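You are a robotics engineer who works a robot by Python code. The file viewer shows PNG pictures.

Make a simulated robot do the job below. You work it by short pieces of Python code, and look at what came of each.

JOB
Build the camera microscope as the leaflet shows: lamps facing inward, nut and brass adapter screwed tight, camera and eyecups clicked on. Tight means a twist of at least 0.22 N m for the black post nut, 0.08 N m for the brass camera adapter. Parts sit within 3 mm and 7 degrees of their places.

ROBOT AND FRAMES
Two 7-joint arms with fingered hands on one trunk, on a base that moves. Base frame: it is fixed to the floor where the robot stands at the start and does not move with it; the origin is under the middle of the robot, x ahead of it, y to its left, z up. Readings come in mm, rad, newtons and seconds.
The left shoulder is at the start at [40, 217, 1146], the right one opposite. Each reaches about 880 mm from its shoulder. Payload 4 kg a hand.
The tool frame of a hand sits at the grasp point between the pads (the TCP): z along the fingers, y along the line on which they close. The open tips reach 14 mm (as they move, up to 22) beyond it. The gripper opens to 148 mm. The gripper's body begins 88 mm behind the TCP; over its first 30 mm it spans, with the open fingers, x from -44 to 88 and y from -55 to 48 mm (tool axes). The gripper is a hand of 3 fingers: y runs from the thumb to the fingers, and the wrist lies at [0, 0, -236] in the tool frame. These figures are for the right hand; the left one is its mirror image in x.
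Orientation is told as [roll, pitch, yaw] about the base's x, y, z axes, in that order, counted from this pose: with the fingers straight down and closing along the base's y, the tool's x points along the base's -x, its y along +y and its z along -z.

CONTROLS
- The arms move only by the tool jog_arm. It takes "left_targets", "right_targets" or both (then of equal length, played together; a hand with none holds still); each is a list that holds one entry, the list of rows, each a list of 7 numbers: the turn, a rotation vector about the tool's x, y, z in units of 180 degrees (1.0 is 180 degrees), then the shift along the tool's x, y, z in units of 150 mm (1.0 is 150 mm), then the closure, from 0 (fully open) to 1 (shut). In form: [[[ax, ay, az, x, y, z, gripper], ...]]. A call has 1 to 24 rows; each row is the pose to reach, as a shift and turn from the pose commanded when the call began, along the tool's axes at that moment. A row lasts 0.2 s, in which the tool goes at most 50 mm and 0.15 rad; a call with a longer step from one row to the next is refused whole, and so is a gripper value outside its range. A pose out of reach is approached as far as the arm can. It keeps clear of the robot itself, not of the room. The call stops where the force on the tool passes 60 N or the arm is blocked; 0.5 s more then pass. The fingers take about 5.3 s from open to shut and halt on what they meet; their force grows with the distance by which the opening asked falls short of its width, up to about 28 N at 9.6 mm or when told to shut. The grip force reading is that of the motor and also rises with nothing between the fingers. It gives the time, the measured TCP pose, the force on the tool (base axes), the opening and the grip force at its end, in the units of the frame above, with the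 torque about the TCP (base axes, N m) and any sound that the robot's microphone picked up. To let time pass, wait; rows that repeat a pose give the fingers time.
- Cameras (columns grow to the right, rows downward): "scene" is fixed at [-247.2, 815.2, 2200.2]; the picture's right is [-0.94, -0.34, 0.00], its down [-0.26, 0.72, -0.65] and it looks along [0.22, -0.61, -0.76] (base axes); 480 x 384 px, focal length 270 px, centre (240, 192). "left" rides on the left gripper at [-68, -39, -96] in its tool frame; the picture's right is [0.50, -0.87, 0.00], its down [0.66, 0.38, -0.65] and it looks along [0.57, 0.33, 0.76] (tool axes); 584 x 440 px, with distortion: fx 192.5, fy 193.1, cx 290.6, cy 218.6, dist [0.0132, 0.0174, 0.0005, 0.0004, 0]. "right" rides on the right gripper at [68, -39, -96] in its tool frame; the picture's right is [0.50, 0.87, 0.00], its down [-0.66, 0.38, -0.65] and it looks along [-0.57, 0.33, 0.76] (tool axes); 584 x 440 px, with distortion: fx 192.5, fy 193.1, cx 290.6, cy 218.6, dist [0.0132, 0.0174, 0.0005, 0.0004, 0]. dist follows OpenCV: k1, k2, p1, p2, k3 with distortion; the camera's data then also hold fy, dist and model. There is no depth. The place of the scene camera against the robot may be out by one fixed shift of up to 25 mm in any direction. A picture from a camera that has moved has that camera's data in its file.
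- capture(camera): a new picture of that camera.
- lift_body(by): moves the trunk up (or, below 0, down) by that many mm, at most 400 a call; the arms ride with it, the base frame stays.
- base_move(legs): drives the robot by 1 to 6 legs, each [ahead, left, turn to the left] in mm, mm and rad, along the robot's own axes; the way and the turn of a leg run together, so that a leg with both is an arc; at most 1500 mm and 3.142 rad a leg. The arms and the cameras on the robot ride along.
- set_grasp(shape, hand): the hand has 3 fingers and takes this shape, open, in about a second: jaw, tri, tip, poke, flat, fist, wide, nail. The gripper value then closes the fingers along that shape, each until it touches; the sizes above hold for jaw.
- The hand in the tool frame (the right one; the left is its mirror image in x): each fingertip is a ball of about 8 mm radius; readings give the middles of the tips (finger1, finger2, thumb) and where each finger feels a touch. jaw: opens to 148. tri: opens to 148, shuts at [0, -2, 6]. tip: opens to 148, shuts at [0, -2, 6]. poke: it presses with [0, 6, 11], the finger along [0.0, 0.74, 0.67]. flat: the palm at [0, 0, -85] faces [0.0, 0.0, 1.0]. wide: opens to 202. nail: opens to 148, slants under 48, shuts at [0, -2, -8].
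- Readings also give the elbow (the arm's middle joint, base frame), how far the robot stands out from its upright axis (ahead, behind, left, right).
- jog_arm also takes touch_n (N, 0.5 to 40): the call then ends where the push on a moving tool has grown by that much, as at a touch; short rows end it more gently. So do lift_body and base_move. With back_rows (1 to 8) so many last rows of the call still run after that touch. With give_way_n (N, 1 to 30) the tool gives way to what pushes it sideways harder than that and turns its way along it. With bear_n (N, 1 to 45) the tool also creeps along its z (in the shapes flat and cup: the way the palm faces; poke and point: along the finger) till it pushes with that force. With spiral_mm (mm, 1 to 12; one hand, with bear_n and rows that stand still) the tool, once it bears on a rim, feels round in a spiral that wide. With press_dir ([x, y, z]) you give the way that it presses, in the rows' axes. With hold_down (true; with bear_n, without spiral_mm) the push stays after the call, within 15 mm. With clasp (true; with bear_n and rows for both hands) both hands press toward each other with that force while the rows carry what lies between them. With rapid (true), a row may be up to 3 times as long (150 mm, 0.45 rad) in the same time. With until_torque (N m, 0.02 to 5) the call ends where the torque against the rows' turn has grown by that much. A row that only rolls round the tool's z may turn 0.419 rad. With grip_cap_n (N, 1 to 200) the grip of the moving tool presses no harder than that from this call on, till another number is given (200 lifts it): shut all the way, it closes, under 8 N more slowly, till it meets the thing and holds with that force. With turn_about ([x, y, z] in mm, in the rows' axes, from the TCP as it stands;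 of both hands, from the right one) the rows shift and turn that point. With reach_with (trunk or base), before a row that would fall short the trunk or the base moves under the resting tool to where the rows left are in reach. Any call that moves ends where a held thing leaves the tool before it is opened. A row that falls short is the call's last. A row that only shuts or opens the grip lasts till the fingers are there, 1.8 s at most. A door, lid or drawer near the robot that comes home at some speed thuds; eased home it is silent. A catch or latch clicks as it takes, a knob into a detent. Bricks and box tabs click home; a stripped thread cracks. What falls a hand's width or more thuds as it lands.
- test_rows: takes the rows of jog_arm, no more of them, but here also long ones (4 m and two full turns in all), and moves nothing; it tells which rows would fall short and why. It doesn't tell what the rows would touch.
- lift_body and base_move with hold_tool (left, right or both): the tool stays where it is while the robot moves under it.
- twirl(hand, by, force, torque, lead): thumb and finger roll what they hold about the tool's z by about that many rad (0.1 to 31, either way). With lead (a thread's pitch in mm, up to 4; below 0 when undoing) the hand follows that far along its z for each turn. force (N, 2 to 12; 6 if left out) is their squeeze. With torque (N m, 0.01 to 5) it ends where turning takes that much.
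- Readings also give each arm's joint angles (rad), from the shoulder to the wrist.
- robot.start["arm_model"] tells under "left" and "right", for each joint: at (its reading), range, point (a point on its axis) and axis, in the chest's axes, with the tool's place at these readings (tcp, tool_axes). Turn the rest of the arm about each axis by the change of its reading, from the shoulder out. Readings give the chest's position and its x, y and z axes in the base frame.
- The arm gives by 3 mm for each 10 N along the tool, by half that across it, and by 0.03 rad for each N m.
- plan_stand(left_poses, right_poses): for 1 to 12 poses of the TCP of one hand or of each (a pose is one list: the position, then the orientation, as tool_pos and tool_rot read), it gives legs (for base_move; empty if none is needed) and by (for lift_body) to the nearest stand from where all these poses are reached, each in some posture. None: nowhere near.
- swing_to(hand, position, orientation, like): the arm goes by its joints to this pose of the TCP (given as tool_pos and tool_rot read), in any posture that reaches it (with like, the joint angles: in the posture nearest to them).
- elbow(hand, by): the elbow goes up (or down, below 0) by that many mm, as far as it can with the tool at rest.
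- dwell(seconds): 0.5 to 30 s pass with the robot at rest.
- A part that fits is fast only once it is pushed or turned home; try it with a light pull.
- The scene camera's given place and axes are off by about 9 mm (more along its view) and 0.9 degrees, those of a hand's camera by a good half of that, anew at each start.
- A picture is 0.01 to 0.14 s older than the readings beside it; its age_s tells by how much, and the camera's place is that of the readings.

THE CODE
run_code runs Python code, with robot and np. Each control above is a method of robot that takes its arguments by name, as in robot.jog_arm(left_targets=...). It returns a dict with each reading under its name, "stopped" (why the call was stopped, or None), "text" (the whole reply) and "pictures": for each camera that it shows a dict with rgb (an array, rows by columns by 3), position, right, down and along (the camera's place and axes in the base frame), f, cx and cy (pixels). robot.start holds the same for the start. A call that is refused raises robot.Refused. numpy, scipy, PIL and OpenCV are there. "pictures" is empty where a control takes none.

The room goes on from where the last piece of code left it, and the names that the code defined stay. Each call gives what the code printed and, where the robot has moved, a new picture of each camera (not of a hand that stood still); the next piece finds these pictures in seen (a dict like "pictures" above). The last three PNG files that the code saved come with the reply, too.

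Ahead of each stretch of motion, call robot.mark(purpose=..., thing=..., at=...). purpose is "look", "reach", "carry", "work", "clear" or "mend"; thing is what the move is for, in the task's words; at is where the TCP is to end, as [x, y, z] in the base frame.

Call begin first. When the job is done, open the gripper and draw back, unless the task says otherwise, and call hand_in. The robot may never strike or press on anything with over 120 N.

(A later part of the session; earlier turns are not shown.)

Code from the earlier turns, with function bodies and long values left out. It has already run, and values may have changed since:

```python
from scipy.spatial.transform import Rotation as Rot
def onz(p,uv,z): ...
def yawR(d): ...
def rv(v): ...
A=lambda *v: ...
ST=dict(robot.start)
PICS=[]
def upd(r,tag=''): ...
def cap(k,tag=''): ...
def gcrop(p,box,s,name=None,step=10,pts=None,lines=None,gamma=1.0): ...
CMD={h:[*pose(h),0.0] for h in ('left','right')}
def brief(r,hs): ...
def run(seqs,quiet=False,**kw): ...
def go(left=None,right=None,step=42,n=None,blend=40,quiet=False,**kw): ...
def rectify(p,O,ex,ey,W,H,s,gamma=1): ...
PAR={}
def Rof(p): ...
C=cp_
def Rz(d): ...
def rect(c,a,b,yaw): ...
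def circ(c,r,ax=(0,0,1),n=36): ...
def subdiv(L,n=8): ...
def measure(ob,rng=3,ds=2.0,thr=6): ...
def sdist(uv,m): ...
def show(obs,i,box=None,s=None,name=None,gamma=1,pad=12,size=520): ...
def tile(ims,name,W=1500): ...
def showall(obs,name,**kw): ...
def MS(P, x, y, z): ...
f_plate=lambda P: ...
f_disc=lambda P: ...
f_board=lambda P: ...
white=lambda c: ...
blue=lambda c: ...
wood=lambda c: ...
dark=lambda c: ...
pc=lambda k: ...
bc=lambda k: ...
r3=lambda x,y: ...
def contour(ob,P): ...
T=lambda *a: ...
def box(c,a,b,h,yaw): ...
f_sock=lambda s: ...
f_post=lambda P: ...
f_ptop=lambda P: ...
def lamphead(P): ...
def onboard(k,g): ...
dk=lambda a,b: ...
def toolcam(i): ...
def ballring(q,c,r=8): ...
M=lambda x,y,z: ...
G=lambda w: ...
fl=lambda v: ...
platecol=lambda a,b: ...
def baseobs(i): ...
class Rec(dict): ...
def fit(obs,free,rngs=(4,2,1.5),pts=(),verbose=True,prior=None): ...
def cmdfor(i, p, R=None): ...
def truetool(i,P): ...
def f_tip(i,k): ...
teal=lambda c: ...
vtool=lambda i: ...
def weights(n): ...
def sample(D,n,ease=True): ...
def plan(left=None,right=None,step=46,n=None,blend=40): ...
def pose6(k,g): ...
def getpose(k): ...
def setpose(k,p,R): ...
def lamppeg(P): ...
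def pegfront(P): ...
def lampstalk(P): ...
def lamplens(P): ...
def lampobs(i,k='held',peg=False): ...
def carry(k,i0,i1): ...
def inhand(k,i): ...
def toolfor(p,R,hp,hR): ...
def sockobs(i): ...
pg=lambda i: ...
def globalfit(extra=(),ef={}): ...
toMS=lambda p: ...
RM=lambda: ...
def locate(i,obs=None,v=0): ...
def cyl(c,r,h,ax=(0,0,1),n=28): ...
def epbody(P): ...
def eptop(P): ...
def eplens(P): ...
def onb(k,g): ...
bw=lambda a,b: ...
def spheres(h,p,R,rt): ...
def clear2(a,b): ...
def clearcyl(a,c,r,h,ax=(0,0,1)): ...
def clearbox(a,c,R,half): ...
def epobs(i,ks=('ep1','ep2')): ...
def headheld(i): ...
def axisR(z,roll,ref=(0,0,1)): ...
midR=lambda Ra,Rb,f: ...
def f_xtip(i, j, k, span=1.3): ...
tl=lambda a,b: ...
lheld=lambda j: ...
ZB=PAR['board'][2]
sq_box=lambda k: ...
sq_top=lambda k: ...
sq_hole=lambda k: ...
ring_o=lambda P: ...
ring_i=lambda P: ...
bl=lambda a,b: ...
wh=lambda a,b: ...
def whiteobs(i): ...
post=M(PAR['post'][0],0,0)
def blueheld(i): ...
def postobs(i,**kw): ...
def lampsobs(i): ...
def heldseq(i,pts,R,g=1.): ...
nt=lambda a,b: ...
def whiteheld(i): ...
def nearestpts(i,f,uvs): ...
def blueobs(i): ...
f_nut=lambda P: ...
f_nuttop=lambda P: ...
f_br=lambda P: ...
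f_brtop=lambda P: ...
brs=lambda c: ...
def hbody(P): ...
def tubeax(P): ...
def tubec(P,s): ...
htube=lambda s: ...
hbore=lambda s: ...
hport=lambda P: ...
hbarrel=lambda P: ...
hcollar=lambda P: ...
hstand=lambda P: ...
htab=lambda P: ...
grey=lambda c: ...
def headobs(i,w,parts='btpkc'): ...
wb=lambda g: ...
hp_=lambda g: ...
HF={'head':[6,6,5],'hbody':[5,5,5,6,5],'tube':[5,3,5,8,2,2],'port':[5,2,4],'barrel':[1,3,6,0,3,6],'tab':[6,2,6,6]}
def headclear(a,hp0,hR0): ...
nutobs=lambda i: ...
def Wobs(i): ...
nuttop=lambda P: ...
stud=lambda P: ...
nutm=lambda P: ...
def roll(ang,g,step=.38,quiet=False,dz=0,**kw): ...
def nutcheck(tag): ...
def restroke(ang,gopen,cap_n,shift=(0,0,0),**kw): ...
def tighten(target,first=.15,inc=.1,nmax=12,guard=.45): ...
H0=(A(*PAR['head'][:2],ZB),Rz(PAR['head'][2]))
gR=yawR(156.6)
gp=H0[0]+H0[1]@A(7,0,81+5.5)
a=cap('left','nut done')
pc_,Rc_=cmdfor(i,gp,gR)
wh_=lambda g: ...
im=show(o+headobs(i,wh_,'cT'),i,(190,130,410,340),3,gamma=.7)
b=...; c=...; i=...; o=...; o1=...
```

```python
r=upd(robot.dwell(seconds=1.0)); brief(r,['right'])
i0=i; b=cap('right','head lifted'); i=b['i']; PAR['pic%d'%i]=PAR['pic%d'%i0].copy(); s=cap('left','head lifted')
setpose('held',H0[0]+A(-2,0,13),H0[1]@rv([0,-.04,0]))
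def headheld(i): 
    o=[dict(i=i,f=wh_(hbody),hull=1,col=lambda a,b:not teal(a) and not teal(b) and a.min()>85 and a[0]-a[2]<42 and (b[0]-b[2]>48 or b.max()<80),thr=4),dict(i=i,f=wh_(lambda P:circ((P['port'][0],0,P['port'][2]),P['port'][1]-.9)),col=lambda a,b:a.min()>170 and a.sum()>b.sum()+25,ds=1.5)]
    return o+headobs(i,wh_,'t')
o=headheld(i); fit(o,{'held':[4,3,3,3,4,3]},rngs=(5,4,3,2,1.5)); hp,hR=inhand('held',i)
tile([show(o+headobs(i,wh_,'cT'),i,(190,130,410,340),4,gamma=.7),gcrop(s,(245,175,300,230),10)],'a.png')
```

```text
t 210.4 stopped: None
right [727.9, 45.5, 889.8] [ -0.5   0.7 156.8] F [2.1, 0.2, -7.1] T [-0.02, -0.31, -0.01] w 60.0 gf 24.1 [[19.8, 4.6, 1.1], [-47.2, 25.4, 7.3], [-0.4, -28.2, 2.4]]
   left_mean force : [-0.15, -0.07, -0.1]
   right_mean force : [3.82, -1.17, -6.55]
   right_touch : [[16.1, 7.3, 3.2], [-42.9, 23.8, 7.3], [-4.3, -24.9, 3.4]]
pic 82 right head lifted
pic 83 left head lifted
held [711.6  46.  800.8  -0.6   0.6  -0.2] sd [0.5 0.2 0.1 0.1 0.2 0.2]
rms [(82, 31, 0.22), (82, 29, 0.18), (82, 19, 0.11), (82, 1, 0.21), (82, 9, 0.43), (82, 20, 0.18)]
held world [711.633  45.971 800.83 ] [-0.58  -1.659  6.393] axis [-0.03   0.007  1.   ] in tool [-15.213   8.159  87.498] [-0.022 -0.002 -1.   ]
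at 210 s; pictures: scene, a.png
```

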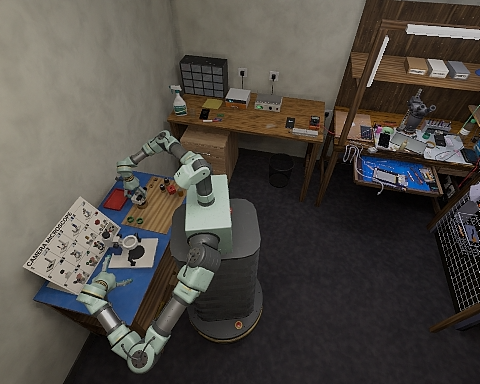

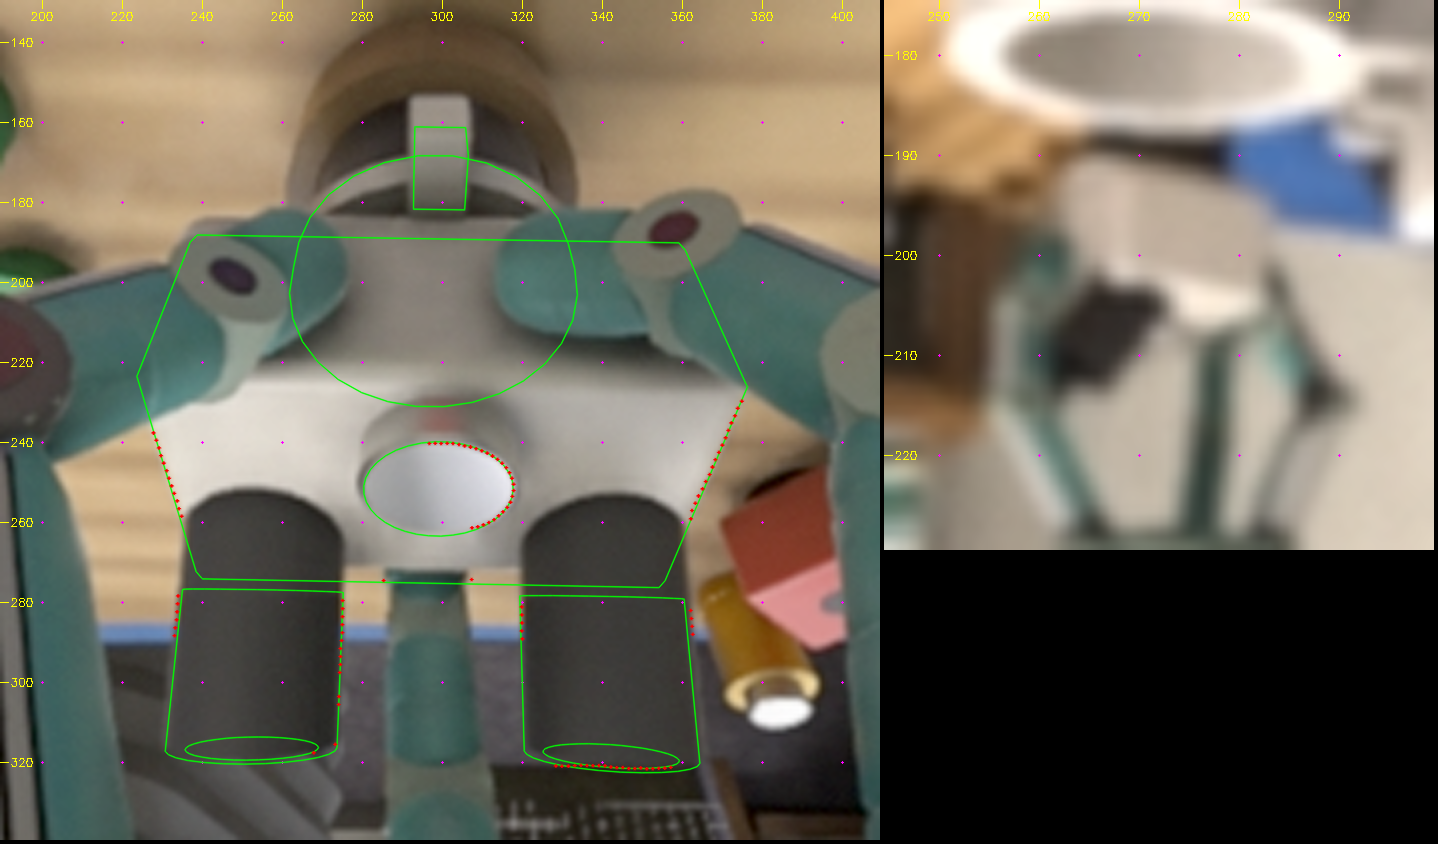

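```python
PAR['bx']=A([-2.]); PAR['barrel']=A(27.5,31,45,49,35.5,26); PAR['tab']=A(41,5,46,58); PAR['sin']=A([29.])
hbarrel=lambda P:cyl((P['bx'][0],0,0),P['barrel'][0],P['barrel'][2]); hcollar=lambda P:cyl((P['bx'][0],0,P['barrel'][2]),P['barrel'][1],P['barrel'][3]-P['barrel'][2]); hstand=lambda P:cyl((P['bx'][0],0,0),P['barrel'][4],P['barrel'][5]); hsin=lambda P:circ((P['bx'][0],0,P['barrel'][5]),P['sin'][0])
htab=lambda P:box(((P['tab'][0]+26)/2,0,P['tab'][2]),P['tab'][0]-26,2*P['tab'][1],P['tab'][3]-P['tab'][2],0)
OH=headobs(3,wb,'btc')+headobs(9,wb,'btpT')+headobs(11,wb,'btpT')+headobs(30,wb,'btp')+headobs(52,wb,'btc')+headobs(18,wb,'btc')+headobs(27,wb,'b')+headobs(79,wb,'btc')+[dict(i=79,f=wb(htab),hull=1,col=lambda a,b:a.sum()>b.sum()+60 and a[0]-a[2]<25,keep=lambda u,v:v<134,ds=1)]
OH+=[dict(i=k,f=wb(hstand),hull=1,col=lambda a,b:a[0]>a[2]+18 and b[0]>b[2]+18,thr=2.5) for k in (3,9,11,18,30,43,52,79,81)]+[dict(i=k,f=wb(hsin),col=lambda a,b:a.max()<60 and b[0]>b[2]+12 and b.sum()>a.sum()+25,thr=3) for k in (11,18,52,79,27)]
fit(OH,{**HF,'head':[0,3,3],'bx':[5],'sin':[2],'barrel':[0,2,4,2,3,5]},rngs=(4,3,2,1.5),verbose=2)
tile([show(OH,k,gamma=.7,size=480,pad=5) for k in (9,11,18,52,79,30)],'b.png')
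def hback(P):
    x0,x1,y,z0,z1=P['hbody']; return np.array([[x1,-y+3,z0+.3],[x1,y-3,z0+.3]])
def headheld(i): 
    o=[dict(i=i,f=wh_(hbody),hull=1,col=lambda a,b:not teal(a) and a.min()>75 and a[0]-a[2]<42 and abs(a-b).sum()>40,thr=4,keep=lambda u,v:v>232 or 275<u<318)]
    for s in (1,-1): o.append(dict(i=i,f=wh_(htube(s)),hull=1,col=lambda a,b:a.max()<100 and b.sum()>a.sum()+90 and not teal(b),keep=lambda u,v:v>280))
    o+=[dict(i=i,f=wh_(htab),hull=1,keep=lambda u,v:v<165,ds=1,thr=4),dict(i=i,f=wh_(hcollar),hull=1,keep=lambda u,v:v<181 and abs(u-299)>11,thr=4,w=.5),dict(i=i,f=wh_(lambda P:circ((P['port'][0],0,P['port'][2]),P['port'][1]-.9)),col=lambda a,b:a.min()>150 and a.sum()>b.sum()+15,ds=1.5,w=.5)]
    return o
setpose('held',H0[0]+A(0,0,13),H0[1]@rv([0,-.09,0]))
o=headheld(i); fit(o,{'held':[4,3,3,3,4,3]},rngs=(5,4,3,2,1.5)); hp,hR=inhand('held',i)
show(o,i,(190,130,410,340),4,'a.png',gamma=.7);pass
```

```text
head [719.7  46.9   6.6] sd [0. 0.]
hbody [-33.8  23.   46.6  58.8  98.9] sd [0.1 0.1 0.1 0.1 0.1]
tube [-38.4  31.1 128.3  30.9  14.7  11.4] sd [0.  0.  0.  0.2 0.  0. ]
port [  5.3  11.8 107.7] sd [0.2 0.1 0.2]
barrel [27.5 34.3 49.6 51.8 35.8 29.8] sd [0.1 0.2 0.4 0.  0.1]
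tab [41.7  5.  51.3 61.4] sd [0.1 0.1 0.2 0.3]
bx [-4.3] sd [0.]
sin [28.5] sd [0.1]
held [718.8  47.6 801.8  -0.2   1.5  -0.1] sd [0.3 0.3 0.1 0.2 0.2 0.2]
rms [(82, 49, 0.27), (82, 25, 0.21), (82, 12, 0.25), (82, 31, 0.17), (82, 24, 0.38), (82, 34, 0.61)]
held world [718.823  47.582 801.769] [-0.148 -3.681  6.492] axis [-0.064 -0.005  0.998] in tool [-9.24   3.827 86.643] [-0.049  0.022 -0.999]
at 210 s; pictures: b.png, a.png
```

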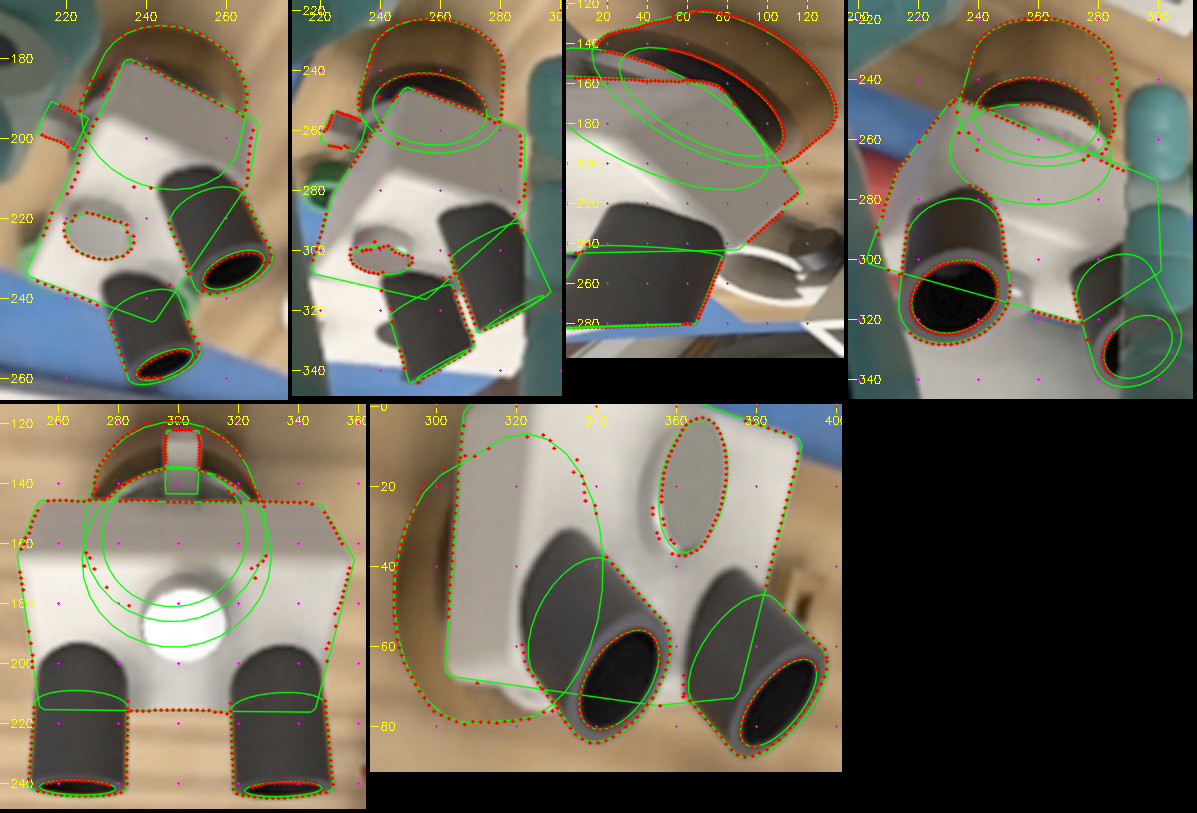

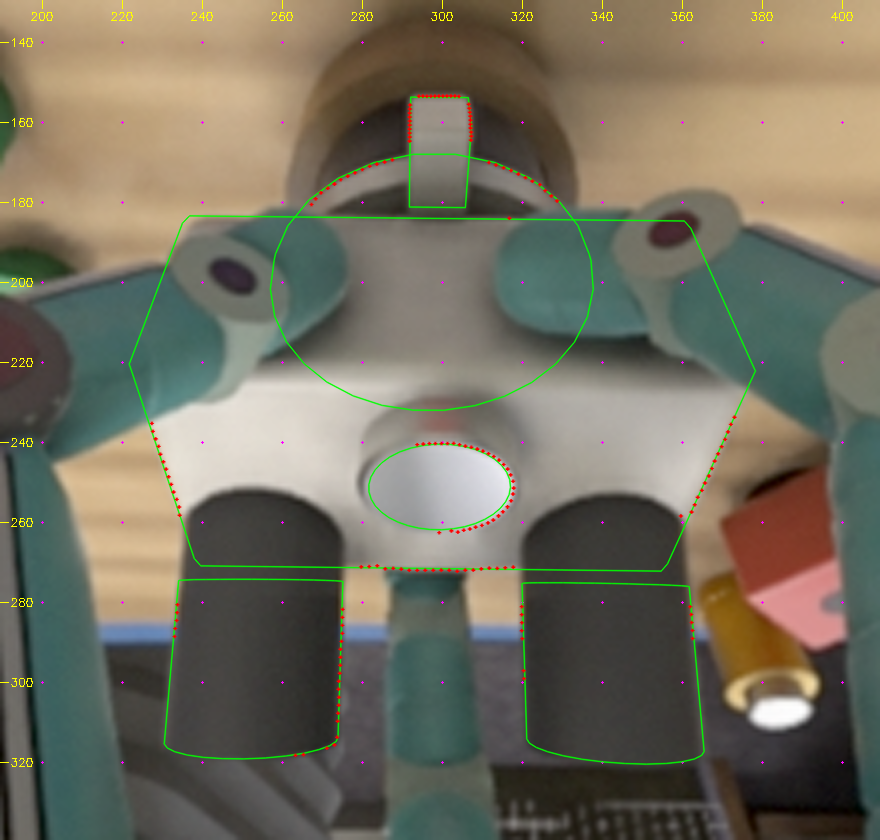

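```python
c=CMD['right']; ex=H0[1][:,0]
r=run({'right':[(c[0]+ex*x+A(0,0,z),c[1],1.) for x,z in ((4,1),(7.5,5),(9,11),(9,18),(9,25),(9,28),(9,28))]})
i0=i; b=cap('right','head clear'); i=b['i']; o1=locate(i,[baseobs(i)[2]]+epobs(i)); carry('held',i0,i)
o=headheld(i); fit(o,{'held':[4,3,3,3,4,3]},rngs=(5,4,3,2,1.5)); hp,hR=inhand('held',i)
im=show(o,i,(190,130,410,340),4,'a.png',gamma=.7)
# where ring and pins stand now
fit(Wobs(77)+Wobs(79)+[o for o in Wobs(78)],{'W':[.5,.5,.5,.3,.5,2]},rngs=(3,2,1.5)) if PAR.update({'pic78':PAR['pic62'].copy()}) is None else None
Wp,WR=getpose('W'); print('ring',toMS(Wp+WR@A(100,0,25)))
tile([rectify(C(k),post+A(0,0,135)+Rz(202)@A(30,-25,0),Rz(202)[:,0],Rz(202)[:,1],60,50,10) for k in (63,65,73)],'b.png',W=1900)
```

```text
t 212.1 stopped: None
right [736.4, 47.0, 917.3] [ -0.4  -0.1 156.6] F [0.6, -0.8, -6.9] T [0.02, -0.13, 0.01] w 59.3 gf 23.9 [[18.9, 3.0, 0.1], [-47.1, 24.2, 6.0], [-0.4, -28.2, 2.4]]
   right_touch : [[15.1, 5.2, 1.9], [-42.6, 21.6, 6.6], [-3.8, -26.0, 3.3]]
   right joints allow a turn about the tool's z of : [3.84, -2.269]
pic 84 right head clear
pic 84 [-0.4  0.8 -0.8 -0.1 -0.3 -0.3] tool [734.6  48.8 917.1] [ -0.4  -0.  156.6]
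held [723.4  49.3 830.5  -0.5   1.5   1.9] sd [0.3 0.3 0.1 0.2 0.2 0.2]
rms [(84, 49, 0.17), (84, 21, 0.13), (84, 4, 0.28), (84, 31, 0.14), (84, 26, 0.33), (84, 50, 0.63)]
held world [723.39   49.283 830.521] [-0.512 -1.683  8.22 ] axis [-0.03   0.005  1.   ] in tool [-10.41    4.631  86.595] [-0.031  0.001 -1.   ]
W [638.2 386.2 901.    0.1   0.2  -1.2] sd [0.2 0.4 0.1 0.1 0.1 0.3]
rms [(77, 9, 0.18), (77, 39, 0.18), (77, 30, 0.07), (79, 55, 0.24), (79, 43, 0.17), (78, 18, 0.78), (78, 10, 0.39), (78, 44, 0.26), (78, 35, 0.51)]
ring [-14.672   1.91  124.775]
at 212 s; pictures: scene, right, a.png, b.png
```

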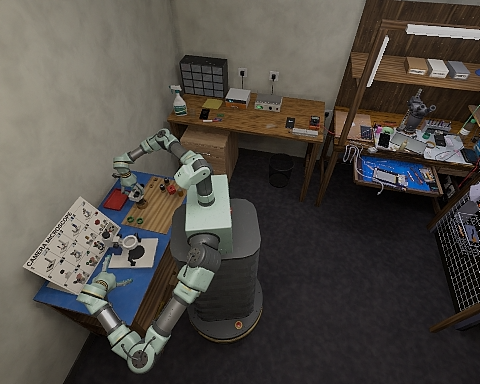

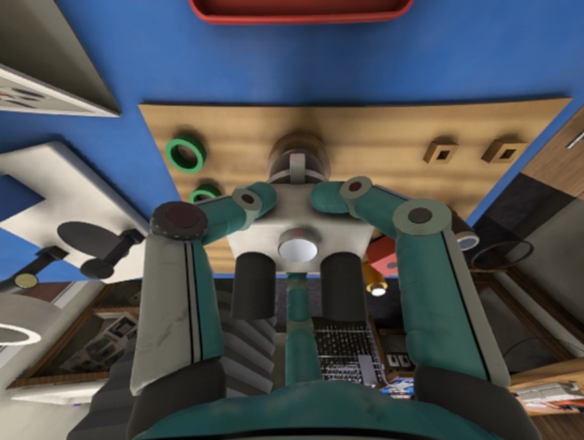

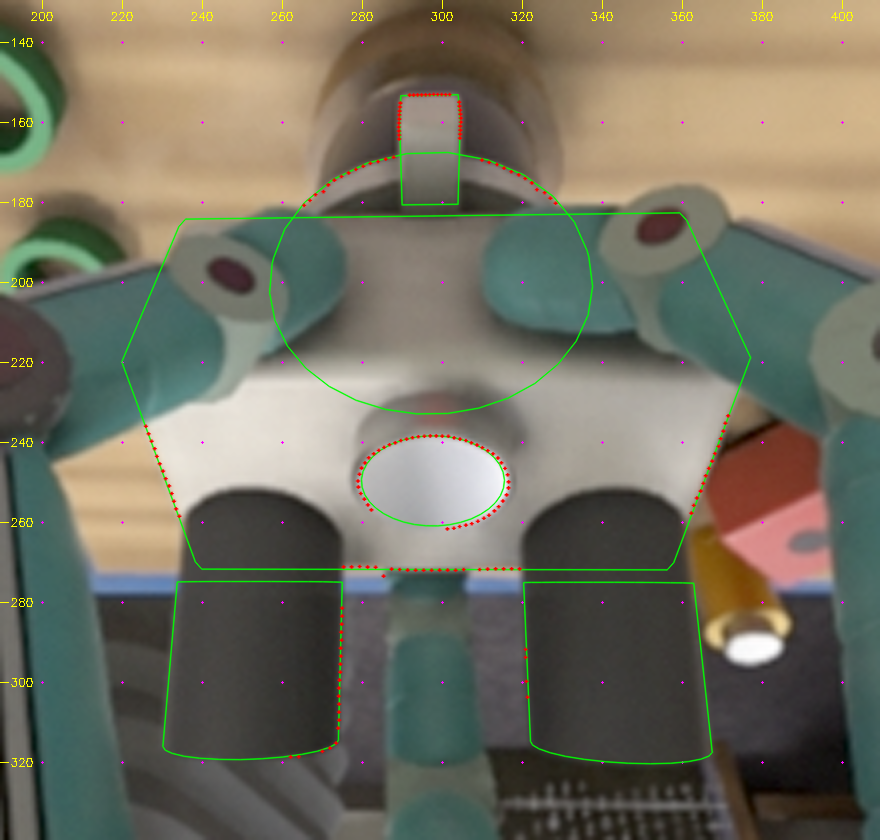

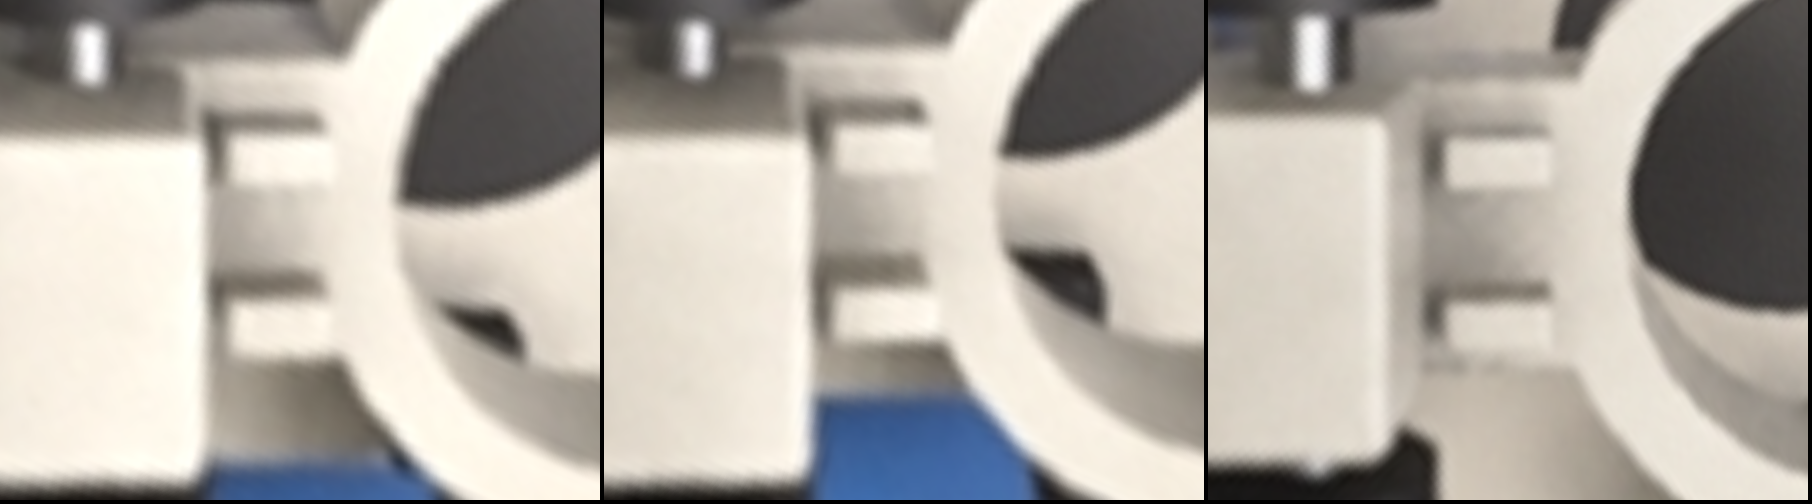

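```python
PAR['bx'][0]=-4.8
def headtarget(z):
    Wp,WR=getpose('W'); R=Rz(Rot.from_matrix(WR).as_euler('xyz',degrees=True)[2]+180); c=Wp+WR@A(100,0,25); return c+A(0,0,z)-R@A(PAR['bx'][0],0,0),R
tp,tR=toolfor(*headtarget(16),hp,hR); p0=CMD['right'][0]
r=go(right=[(p0+A(-10,20,100),),(tp+RM()@A(0,-110,20),tR),(tp+A(0,-1.5,0),tR)],n=22)
i0=i; a=cap('left','head over ring'); b=cap('right','head over ring'); i=b['i']; j=a['i']
def Nobs(i): return [dict(i=i,f=pose6('N',nutm),hull=1,col=lambda a,b:a.max()<135 and b.sum()>a.sum()+90 and not teal(a) and not teal(b),w=.3)]
o1=locate(i,baseobs(i)+sockobs(i)+Wobs(i)[:1]+Wobs(i)[2:]); carry('held',i0,i)
o=headheld(i); fit(o,{'held':[4,3,3,3,4,3]},rngs=(4,3,2,1.5)); hp,hR=inhand('held',i); print(getpose('held')[0]-headtarget(0)[0])
o3=locate(j,baseobs(j)[1:]+sockobs(j)+blueobs(j)+Wobs(j)[2:]); o2=[dict(i=j,f=wh_(g),hull=1) for g in(hbody,hbarrel,hcollar,htab,htube(1))]
tile([show(o+o1,i,(220,20,380,220),4),show(o2+o3,j,(230,160,330,290),7)],'a.png')
```

```text
t 217.9 stopped: None
right [562.6, 355.0, 1025.9] [ -0.1  -1.8 169.5] F [-0.2, -0.9, -6.3] T [0.03, -0.09, 0.0] w 58.1 gf 23.5 [[21.5, 1.3, 0.1], [-43.5, 26.1, 7.7], [-0.4, -28.2, 2.4]]
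   right_touch : [[15.8, 3.5, 0.8], [-40.0, 23.9, 6.9], [-4.6, -24.5, 3.3]]
   right joints allow a turn about the tool's z of : [3.665, -2.793]
pic 85 left head over ring
pic 86 right head over ring
pic 86 [ 0.1  1.7 -0.3  2.8  0.5 -0.2] tool [ 561.9  355.2 1026.3] [ -0.   -1.6 169.6]
held [550.7 353.2 940.    0.3  -0.4   3.8] sd [0.3 0.3 0.1 0.2 0.2 0.2]
rms [(86, 55, 0.13), (86, 7, 0.1), (86, 37, 0.09), (86, 26, 0.18), (86, 58, 0.7)]
held world [550.721 353.22  939.963] [ 0.262 -0.547 25.056] axis [-0.007 -0.008  1.   ] in tool [-8.194  4.031 86.572] [-0.033  0.009 -0.999]
[ 1.545  0.895 14.253]
pic 85 [ 1.7 -1.1 -2.3 -0.   4.1  0.2] tool [ 448.   562.  1026.9] [ 23.9  35.2 162.3]
at 218 s; pictures: scene, right, a.png
```

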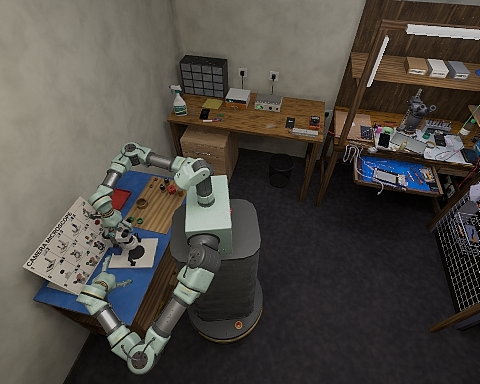

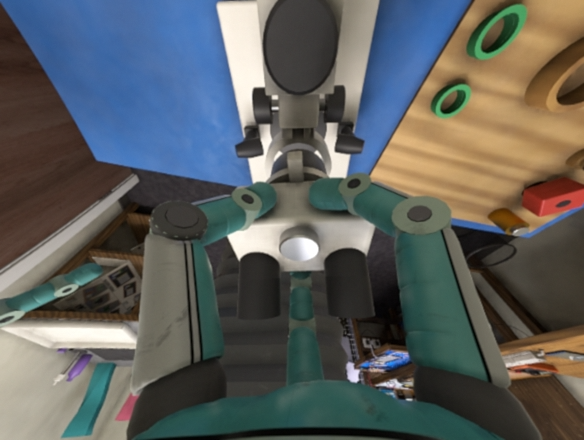

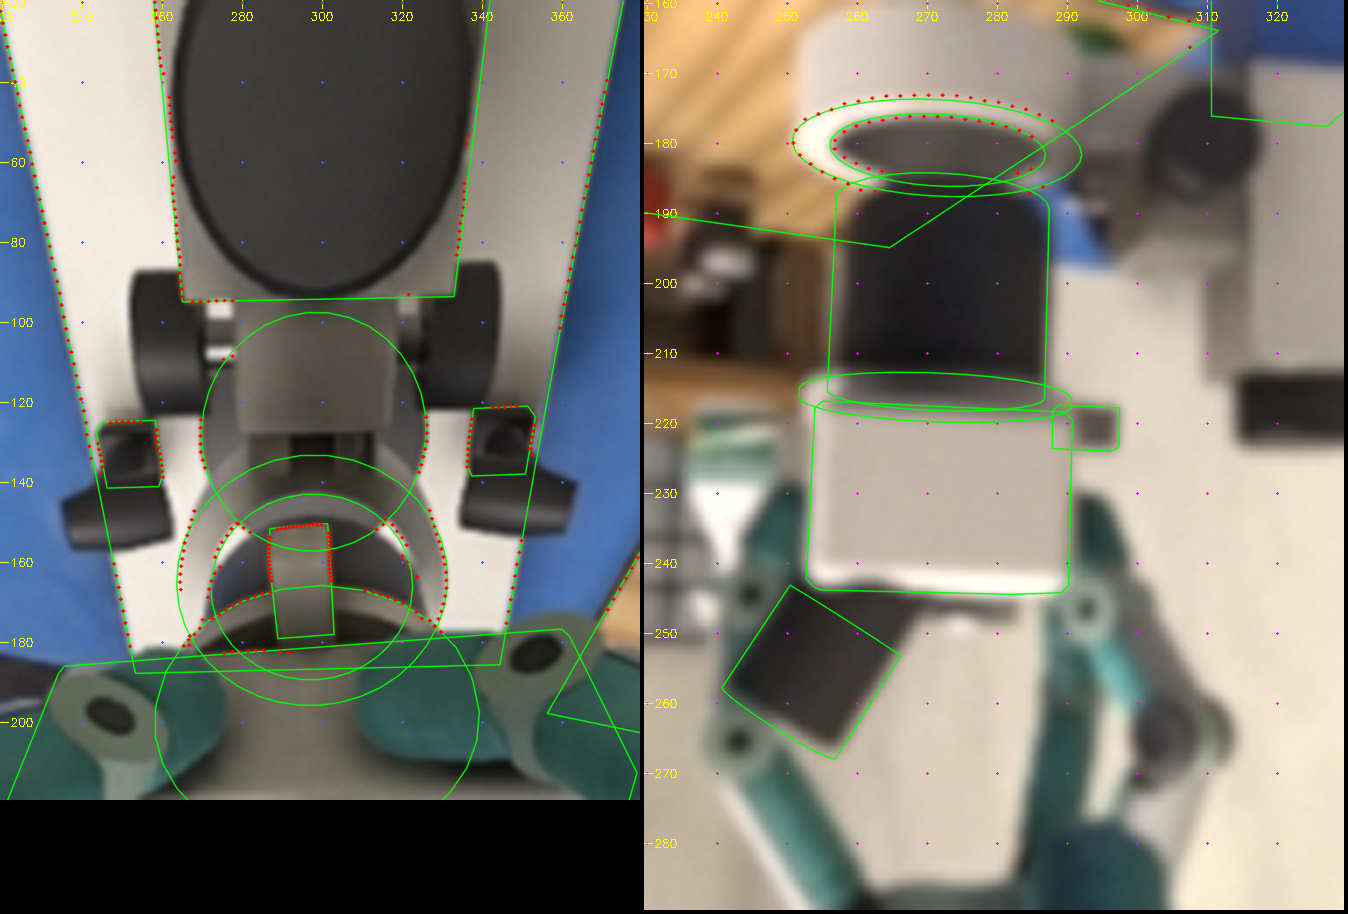

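```python
Rh=headtarget(0)[1]
r=run({'right':heldseq(i,[headtarget(z)[0]-RM()@A(.4,0,0) for z in (11,5,0,-5,-12,-22,-33)],Rh)},touch_n=5)
i0=i; a=cap('left','head in ring'); b=cap('right','head in ring'); i=b['i']; j=a['i']
o1=locate(i,baseobs(i)+sockobs(i)+Wobs(i)[:1]+Wobs(i)[2:3]); carry('held',i0,i)
o=headheld(i); fit(o,{'held':[4,3,3,3,4,3]},rngs=(4,3,2,1.5)); hp,hR=inhand('held',i); print(getpose('held')[0]-headtarget(0)[0],Rot.from_matrix(Rh).as_euler('xyz',degrees=True))
tile([gcrop(b,(255,110,345,200),8,gamma=.6),gcrop(a,(235,150,325,250),7)],'a.png')
```

```text
t 220.4 stopped: None
right [561.7, 352.1, 978.6] [  0.5  -1.9 165.3] F [0.7, 0.0, -7.2] T [0.05, -0.19, 0.01] w 59.2 gf 24.1 [[19.0, 1.8, -0.2], [-47.3, 22.8, 6.8], [-0.4, -28.2, 2.4]]
   right_touch : [[14.1, 5.3, 3.7], [-43.7, 21.2, 6.6], [-3.9, -26.4, 3.3]]
   right joints allow a turn about the tool's z of : [3.665, -2.967]
pic 87 left head in ring
pic 88 right head in ring
pic 88 [ 1.3  1.8 -0.3  0.7  1.1 -0.6] tool [561.1 353.2 979.6] [  0.4  -1.9 165.3]
held [547.8 352.  893.7  -0.7  -0.1  -4.6] sd [0.3 0.3 0.1 0.2 0.2 0.2]
rms [(88, 49, 0.1), (88, 4, 0.03), (88, 33, 0.12), (88, 24, 0.25), (88, 53, 0.62)]
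held world [547.771 351.974 893.691] [-0.581 -0.192 16.26 ] axis [-0.006  0.009  1.   ] in tool [-9.726  3.978 86.323] [-0.041  0.    -0.999]
[ -1.406  -0.351 -32.019] [ 0.     0.    20.822]
at 220 s; pictures: scene, right, a.png
```

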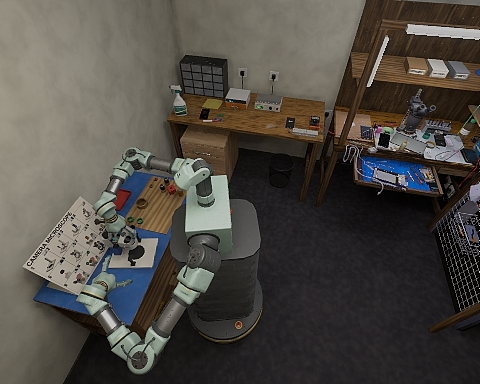

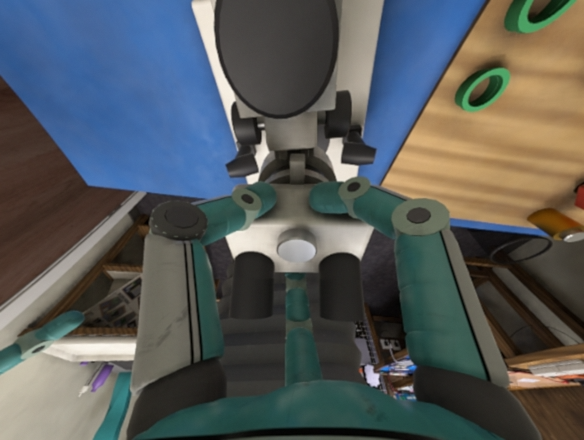

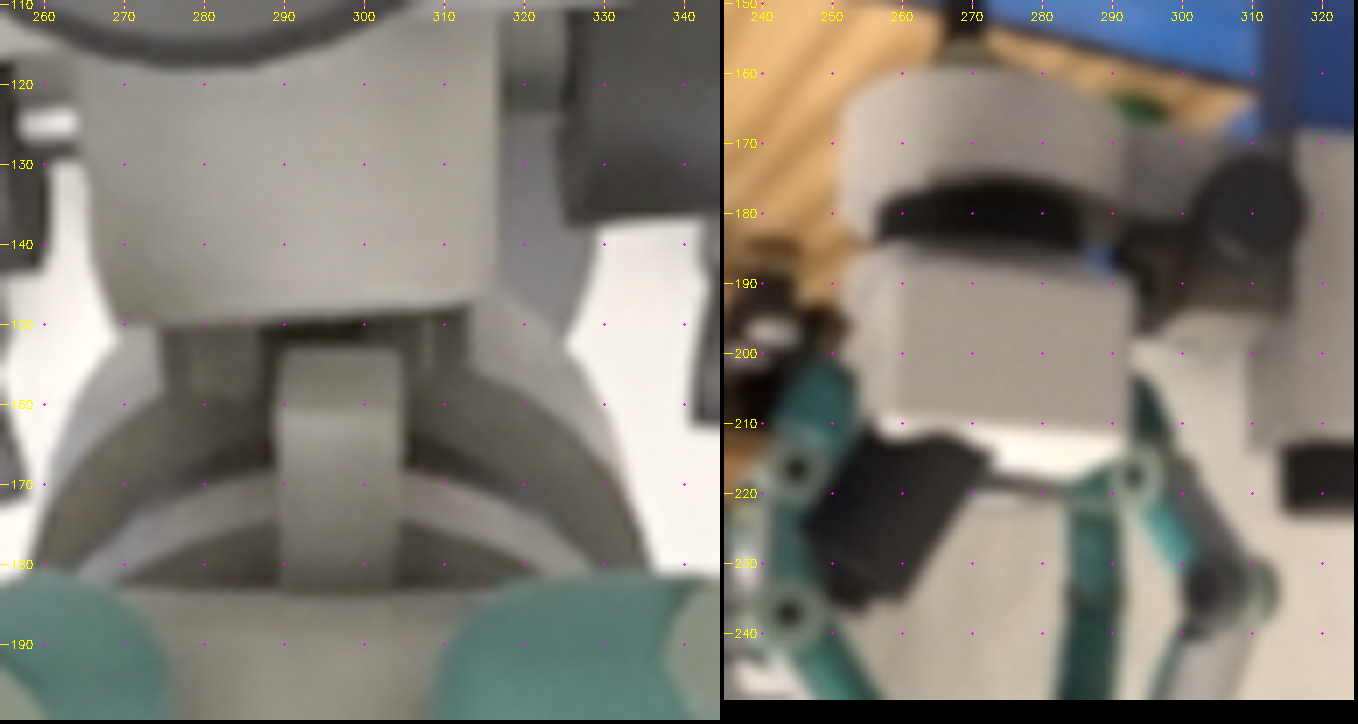

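```python
r=run({'right':heldseq(i,[headtarget(z)[0]-RM()@A(.6,0,0) for z in (-34,-37,-40,-43,-46,-49,-52,-55,-58)],Rz(-.5)@Rh)},touch_n=7)
i0=i; a=cap('left','head down'); b=cap('right','head down'); i=b['i']; j=a['i']
o1=locate(i,baseobs(i)+sockobs(i)+Wobs(i)[:1]+Wobs(i)[2:3]); carry('held',i0,i)
o=headheld(i); fit(o,{'held':[4,3,3,3,4,3]},rngs=(4,3,2,1.5)); hp,hR=inhand('held',i); print(getpose('held')[0]-headtarget(0)[0])
tile([gcrop(b,(255,120,345,210),8,gamma=.6),gcrop(a,(235,140,325,240),7)],'a.png')
```

```text
t 222.2 stopped: stopped in row 7 (right hand): the force on the tool changed by as much as was asked; the commanded pose now lies on the row's line, as far along as the tool got
right [561.0, 353.6, 969.1] [  0.3  -2.6 169.7] F [-1.1, -0.6, -3.5] T [0.01, -0.13, 0.03] w 58.6 gf 23.7 [[18.6, 1.0, -1.3], [-46.5, 24.9, 7.4], [-0.4, -28.2, 2.4]]
   right_touch : [[14.7, 3.1, 1.5], [-41.9, 22.2, 6.3], [-4.1, -25.7, 3.7]]
   right joints allow a turn about the tool's z of : [3.665, -2.793]
   stopped in row 7 (right hand) : the force on the tool changed by as much as was asked; the commanded pose now lies on the row's line, as far along as the tool got
pic 89 left head down
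pic 90 right head down
pic 90 [-0.1  0.4  0.7  2.6  3.4  0.2] tool [561.3 354.3 968.6] [  0.4  -2.6 169.7]
held [548.7 352.1 883.5  -0.1  -0.5   3.1] sd [0.3 0.3 0.1 0.2 0.2 0.1]
rms [(90, 50, 0.1), (90, 1, 0.34), (90, 8, 0.1), (90, 25, 0.31), (90, 26, 0.17), (90, 48, 0.43)]
held world [548.692 352.075 883.474] [-0.284 -0.087 23.776] axis [-0.003  0.004  1.   ] in tool [-8.128  3.919 85.565] [-0.049  0.003 -0.999]
[ -0.485  -0.25  -42.236]
at 222 s; pictures: scene, right, a.png
```

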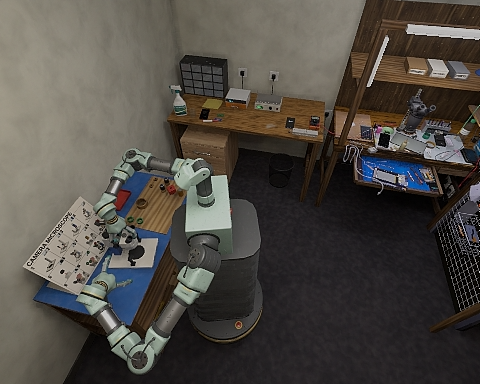

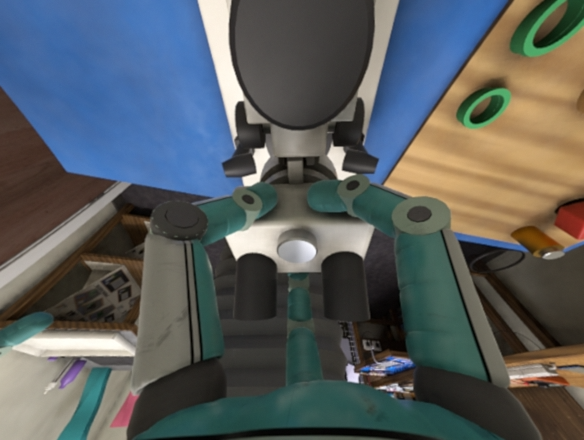

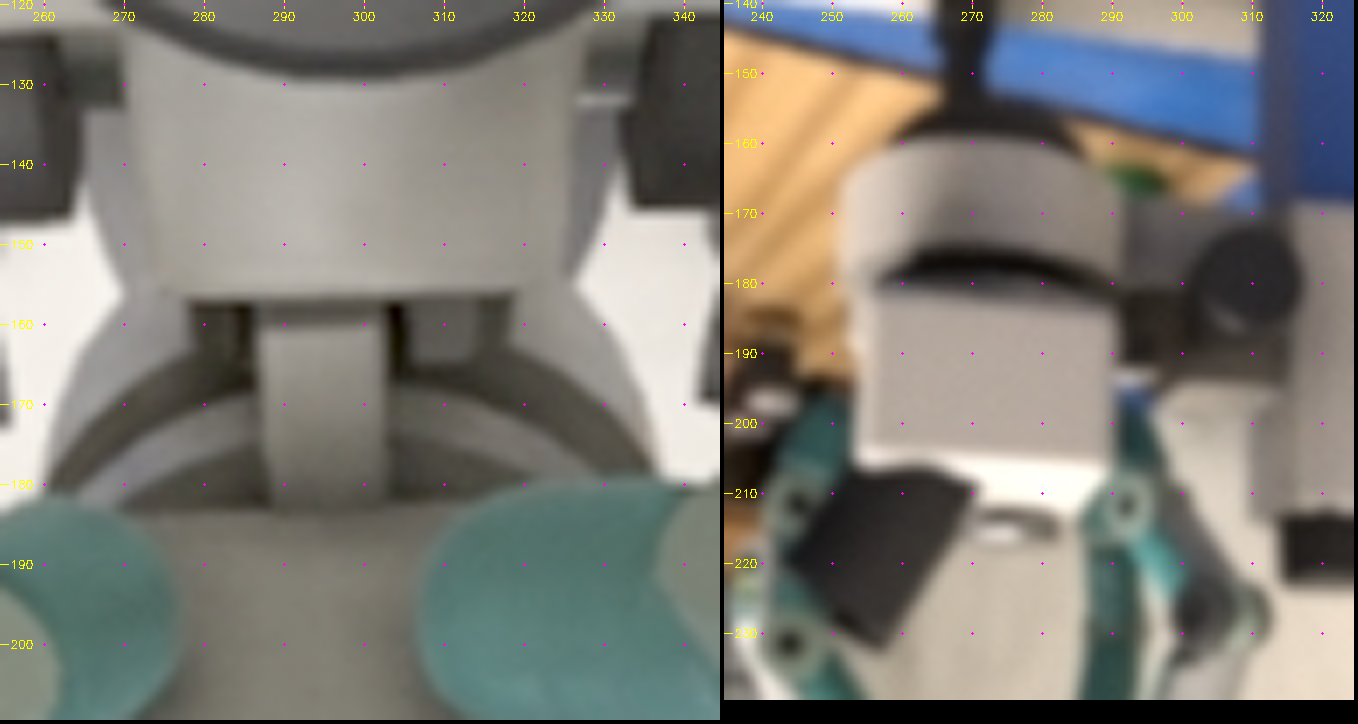

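```python
c=CMD['right']; ax0=c[0]+(headtarget(0)[0]+Rh@A(PAR['bx'][0],0,0)-vtool(i)[0])
def about(c,ax0,d,dz): return (ax0+Rz(d)@(c[0]-ax0)+A(0,0,dz),Rz(d)@c[1],1.)
r=run({'right':[about(c,ax0,d,dz) for d,dz in ((-.8,0),(-1.6,0),(-2.3,-.3),(-3,-.6),(-3.4,-1.5),(-3.6,-3),(-3.4,-6),(-3,-9),(-3,-12),(-3,-14))]},touch_n=6)
i0=i; a=cap('left','head down'); b=cap('right','head down'); i=b['i']; j=a['i']
o1=locate(i,baseobs(i)+sockobs(i)+Wobs(i)[:1]+Wobs(i)[2:3]); carry('held',i0,i)
o=headheld(i); fit(o,{'held':[4,3,3,3,4,3]},rngs=(4,3,2,1.5)); hp,hR=inhand('held',i); print(getpose('held')[0]-headtarget(0)[0])
tile([gcrop(b,(255,120,345,210),8,gamma=.6),gcrop(a,(235,140,325,240),7)],'a.png')
```

```text
t 224.8 stopped: stopped in row 10 (right hand): the force on the tool changed by as much as was asked; the commanded pose now lies on the row's line, as far along as the tool got
right [563.5, 352.5, 961.9] [  0.5  -2.6 166.8] F [0.8, 0.1, -5.1] T [0.03, -0.1, 0.29] w 58.8 gf 23.8 [[17.8, 2.2, 0.1], [-48.1, 23.6, 6.7], [-0.4, -28.2, 2.4]]
   right_touch : [[14.1, 3.2, 2.9], [-44.1, 20.5, 6.4], [-4.4, -25.4, 3.0]]
   right joints allow a turn about the tool's z of : [3.665, -2.967]
   stopped in row 10 (right hand) : the force on the tool changed by as much as was asked; the commanded pose now lies on the row's line, as far along as the tool got
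pic 91 left head down
pic 92 right head down
pic 92 [0.4 1.3 0.8 0.8 2.1 1.1] tool [562.5 353.1 961.4] [  0.5  -2.6 166.8]
held [547.  352.9 876.1   0.7   0.8  -2.2] sd [0.3 0.3 0.1 0.2 0.2 0.2]
rms [(92, 49, 0.12), (92, 5, 0.03), (92, 7, 0.07), (92, 10, 0.26), (92, 21, 0.34), (92, 56, 0.64)]
held world [547.034 352.915 876.127] [ 0.237  0.768 18.689] axis [0.014 0.    1.   ] in tool [-11.146   2.971  85.89 ] [-0.031  0.005 -0.999]
[ -2.142   0.59  -49.584]
at 225 s; pictures: scene, right, a.png
```

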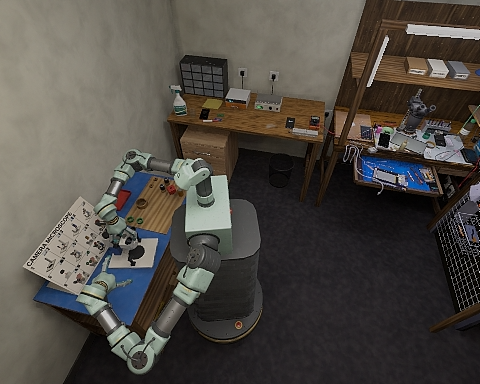

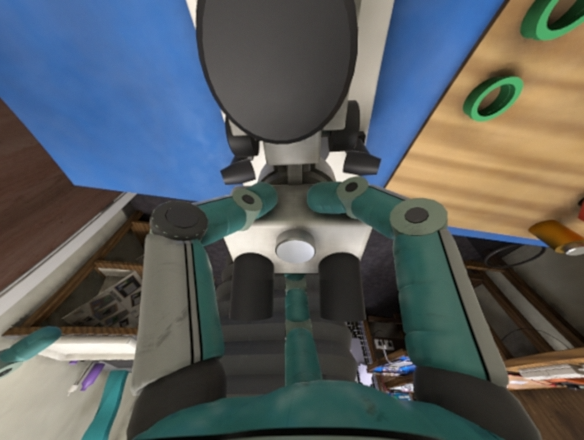

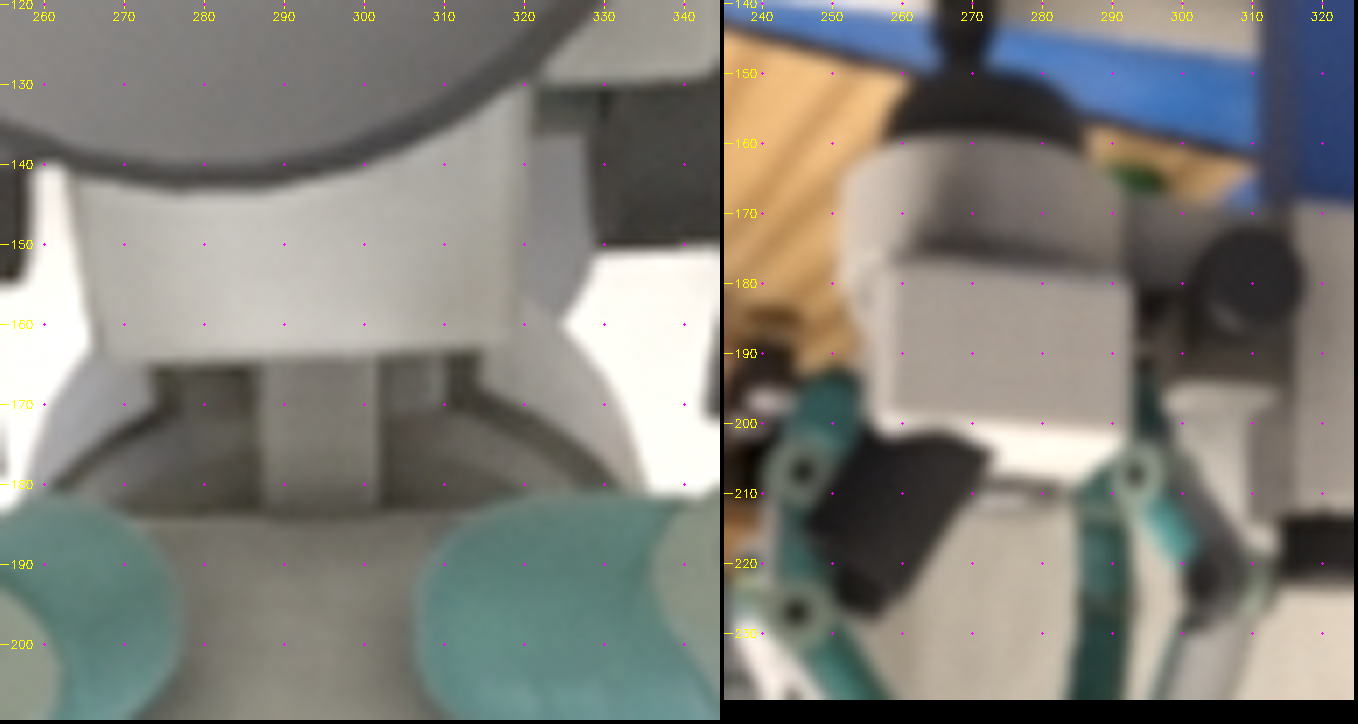

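```python
ih=i
yb=np.array([onz(C(9),u,835) for u in [(347,168),(378.5,160.5),(378,186),(350,192)]]); print(yb,np.linalg.norm(yb-np.roll(yb,1,0),axis=1))
v=yb[0]-yb[1]+yb[3]-yb[2]; PAR['red']=A(*yb.mean(0)[:2],np.degrees(np.arctan2(v[1],v[0]))); PAR['reds']=A(45,45,47,7)
redbox=lambda P:box((0,0,0),*P['reds'][:3],0); reddot=lambda P:circ((0,0,P['reds'][2]),P['reds'][3]); redtop=lambda P:rect((0,0,P['reds'][2]-.5),P['reds'][0]-1,P['reds'][1]-1,0)
isred=lambda c:c[0]>1.45*c[1] and c[0]>40 and abs(c[1]-c[2])<.13*c[0]+3
def redobs(i,w): return [dict(i=i,f=w(redbox),hull=1,col=lambda a,b:isred(a) and not isred(b) and not teal(b)),dict(i=i,f=w(reddot),col=lambda a,b:a[0]>a[1]+50 and b[0]<b[1]+35,ds=1.5)]
wr_=lambda g:onboard('red',g); OR=sum([redobs(k,wr_) for k in (1,3,9,18,26,28,30,52,53,79)],[])
fit(OR,{'red':[3,3,6],'reds':[4,4,4,2]},rngs=(5,3,2,1.5),verbose=2)
c1=T((5,(176.5,55)),(3,r3(691,493)),(52,(346,258))); c2=T((5,(162,87)),(3,r3(655,546)),(52,(321.5,278))); print(c1,c2)
PAR['cup1']=c1[0][:2].copy(); PAR['cup2']=c2[0][:2].copy(); PAR['cups']=A(17,19,16,14,0)
cupm=lambda P:np.vstack([circ((0,0,0),P['cups'][0]),circ((0,0,P['cups'][2]),P['cups'][1])]); cupo=lambda P:circ((0,0,P['cups'][2]),P['cups'][1]); cupi=lambda P:circ((0,0,P['cups'][2]),P['cups'][3])
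green=lambda c:c[1]>c[0]+8 and c[1]>c[2]+14
def cupobs(i,w): return [dict(i=i,f=w(cupm),hull=1,col=lambda a,b:green(a) and not green(b) and not teal(b),ds=1.5)]+[dict(i=i,f=w(g),col=lambda a,b:green(a) and a[1]>b[1]+25 and b[2]<b[1]-3 and b[1]>=b[0],ds=1.5) for g in (cupo,cupi)]
OC=sum([cupobs(k,lambda g,n=n:onb(n,g)) for k in (5,30,43,45,52,53,82,84,86,88) for n in('cup1','cup2')],[])
fit(OC,{'cup1':[3,3],'cup2':[3,3],'cups':[3,3,4,3,0]},rngs=(5,3,2,1.5),verbose=2)
tile([show(OR,k,size=360) for k in (9,26,30,52)]+[show(OC,k,size=480,gamma=.7) for k in (30,43,52,88)],'a.png')
tile([gcrop(PICS[39],(435,0,565,65),7,gamma=.6),gcrop(PICS[82],(135,130,200,190),9,gamma=.6),gcrop(PICS[44],(10,130,105,195),7,gamma=.6),gcrop(PICS[53],(305,240,370,295),10,gamma=.6)],'b.png',W=1600)
br=PAR['brass']; gp=A(br[0],br[1],ZB+32+5.5)
for yaw in (20,33,45,140,153,165,273):
    print(yaw,clearbox(spheres('right',gp,yawR(yaw),31),A(*PAR['red'][:2],ZB+23),Rz(PAR['red'][2]),PAR['reds'][:3]/2))
```

```text
[[ 621.974 -111.564  835.   ]
 [ 594.67  -147.998  835.   ]
 [ 558.295 -121.455  835.   ]
 [ 584.923  -85.871  835.   ]] [45.087 45.53  45.029 44.445]
red [ 589.8 -115.8   53.2] sd [0.  0.  0.1]
reds [46.9 44.  45.7  8. ] sd [0.1 0.1 0.  0. ]
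(array([652.557, 162.211, 802.83 ]), [0.2, 0.4, 0.2]) (array([714.686, 174.475, 802.448]), [0.6, 1.1, 0.6])
cup1 [652.5 162.4] sd [0. 0.]
cup2 [713.6 174.2] sd [0. 0.]
cups [17.4 19.5 18.5 14.   0. ] sd [0. 0. 0. 0.]
20 (14.5, 'f25')
33 (20.5, 'th0')
45 (13.7, 'th3')
140 (15.3, 'th4')
153 (20.5, 'f10')
165 (14.2, 'f14')
273 (20.5, 'f20')
at 225 s; pictures: a.png, b.png
```

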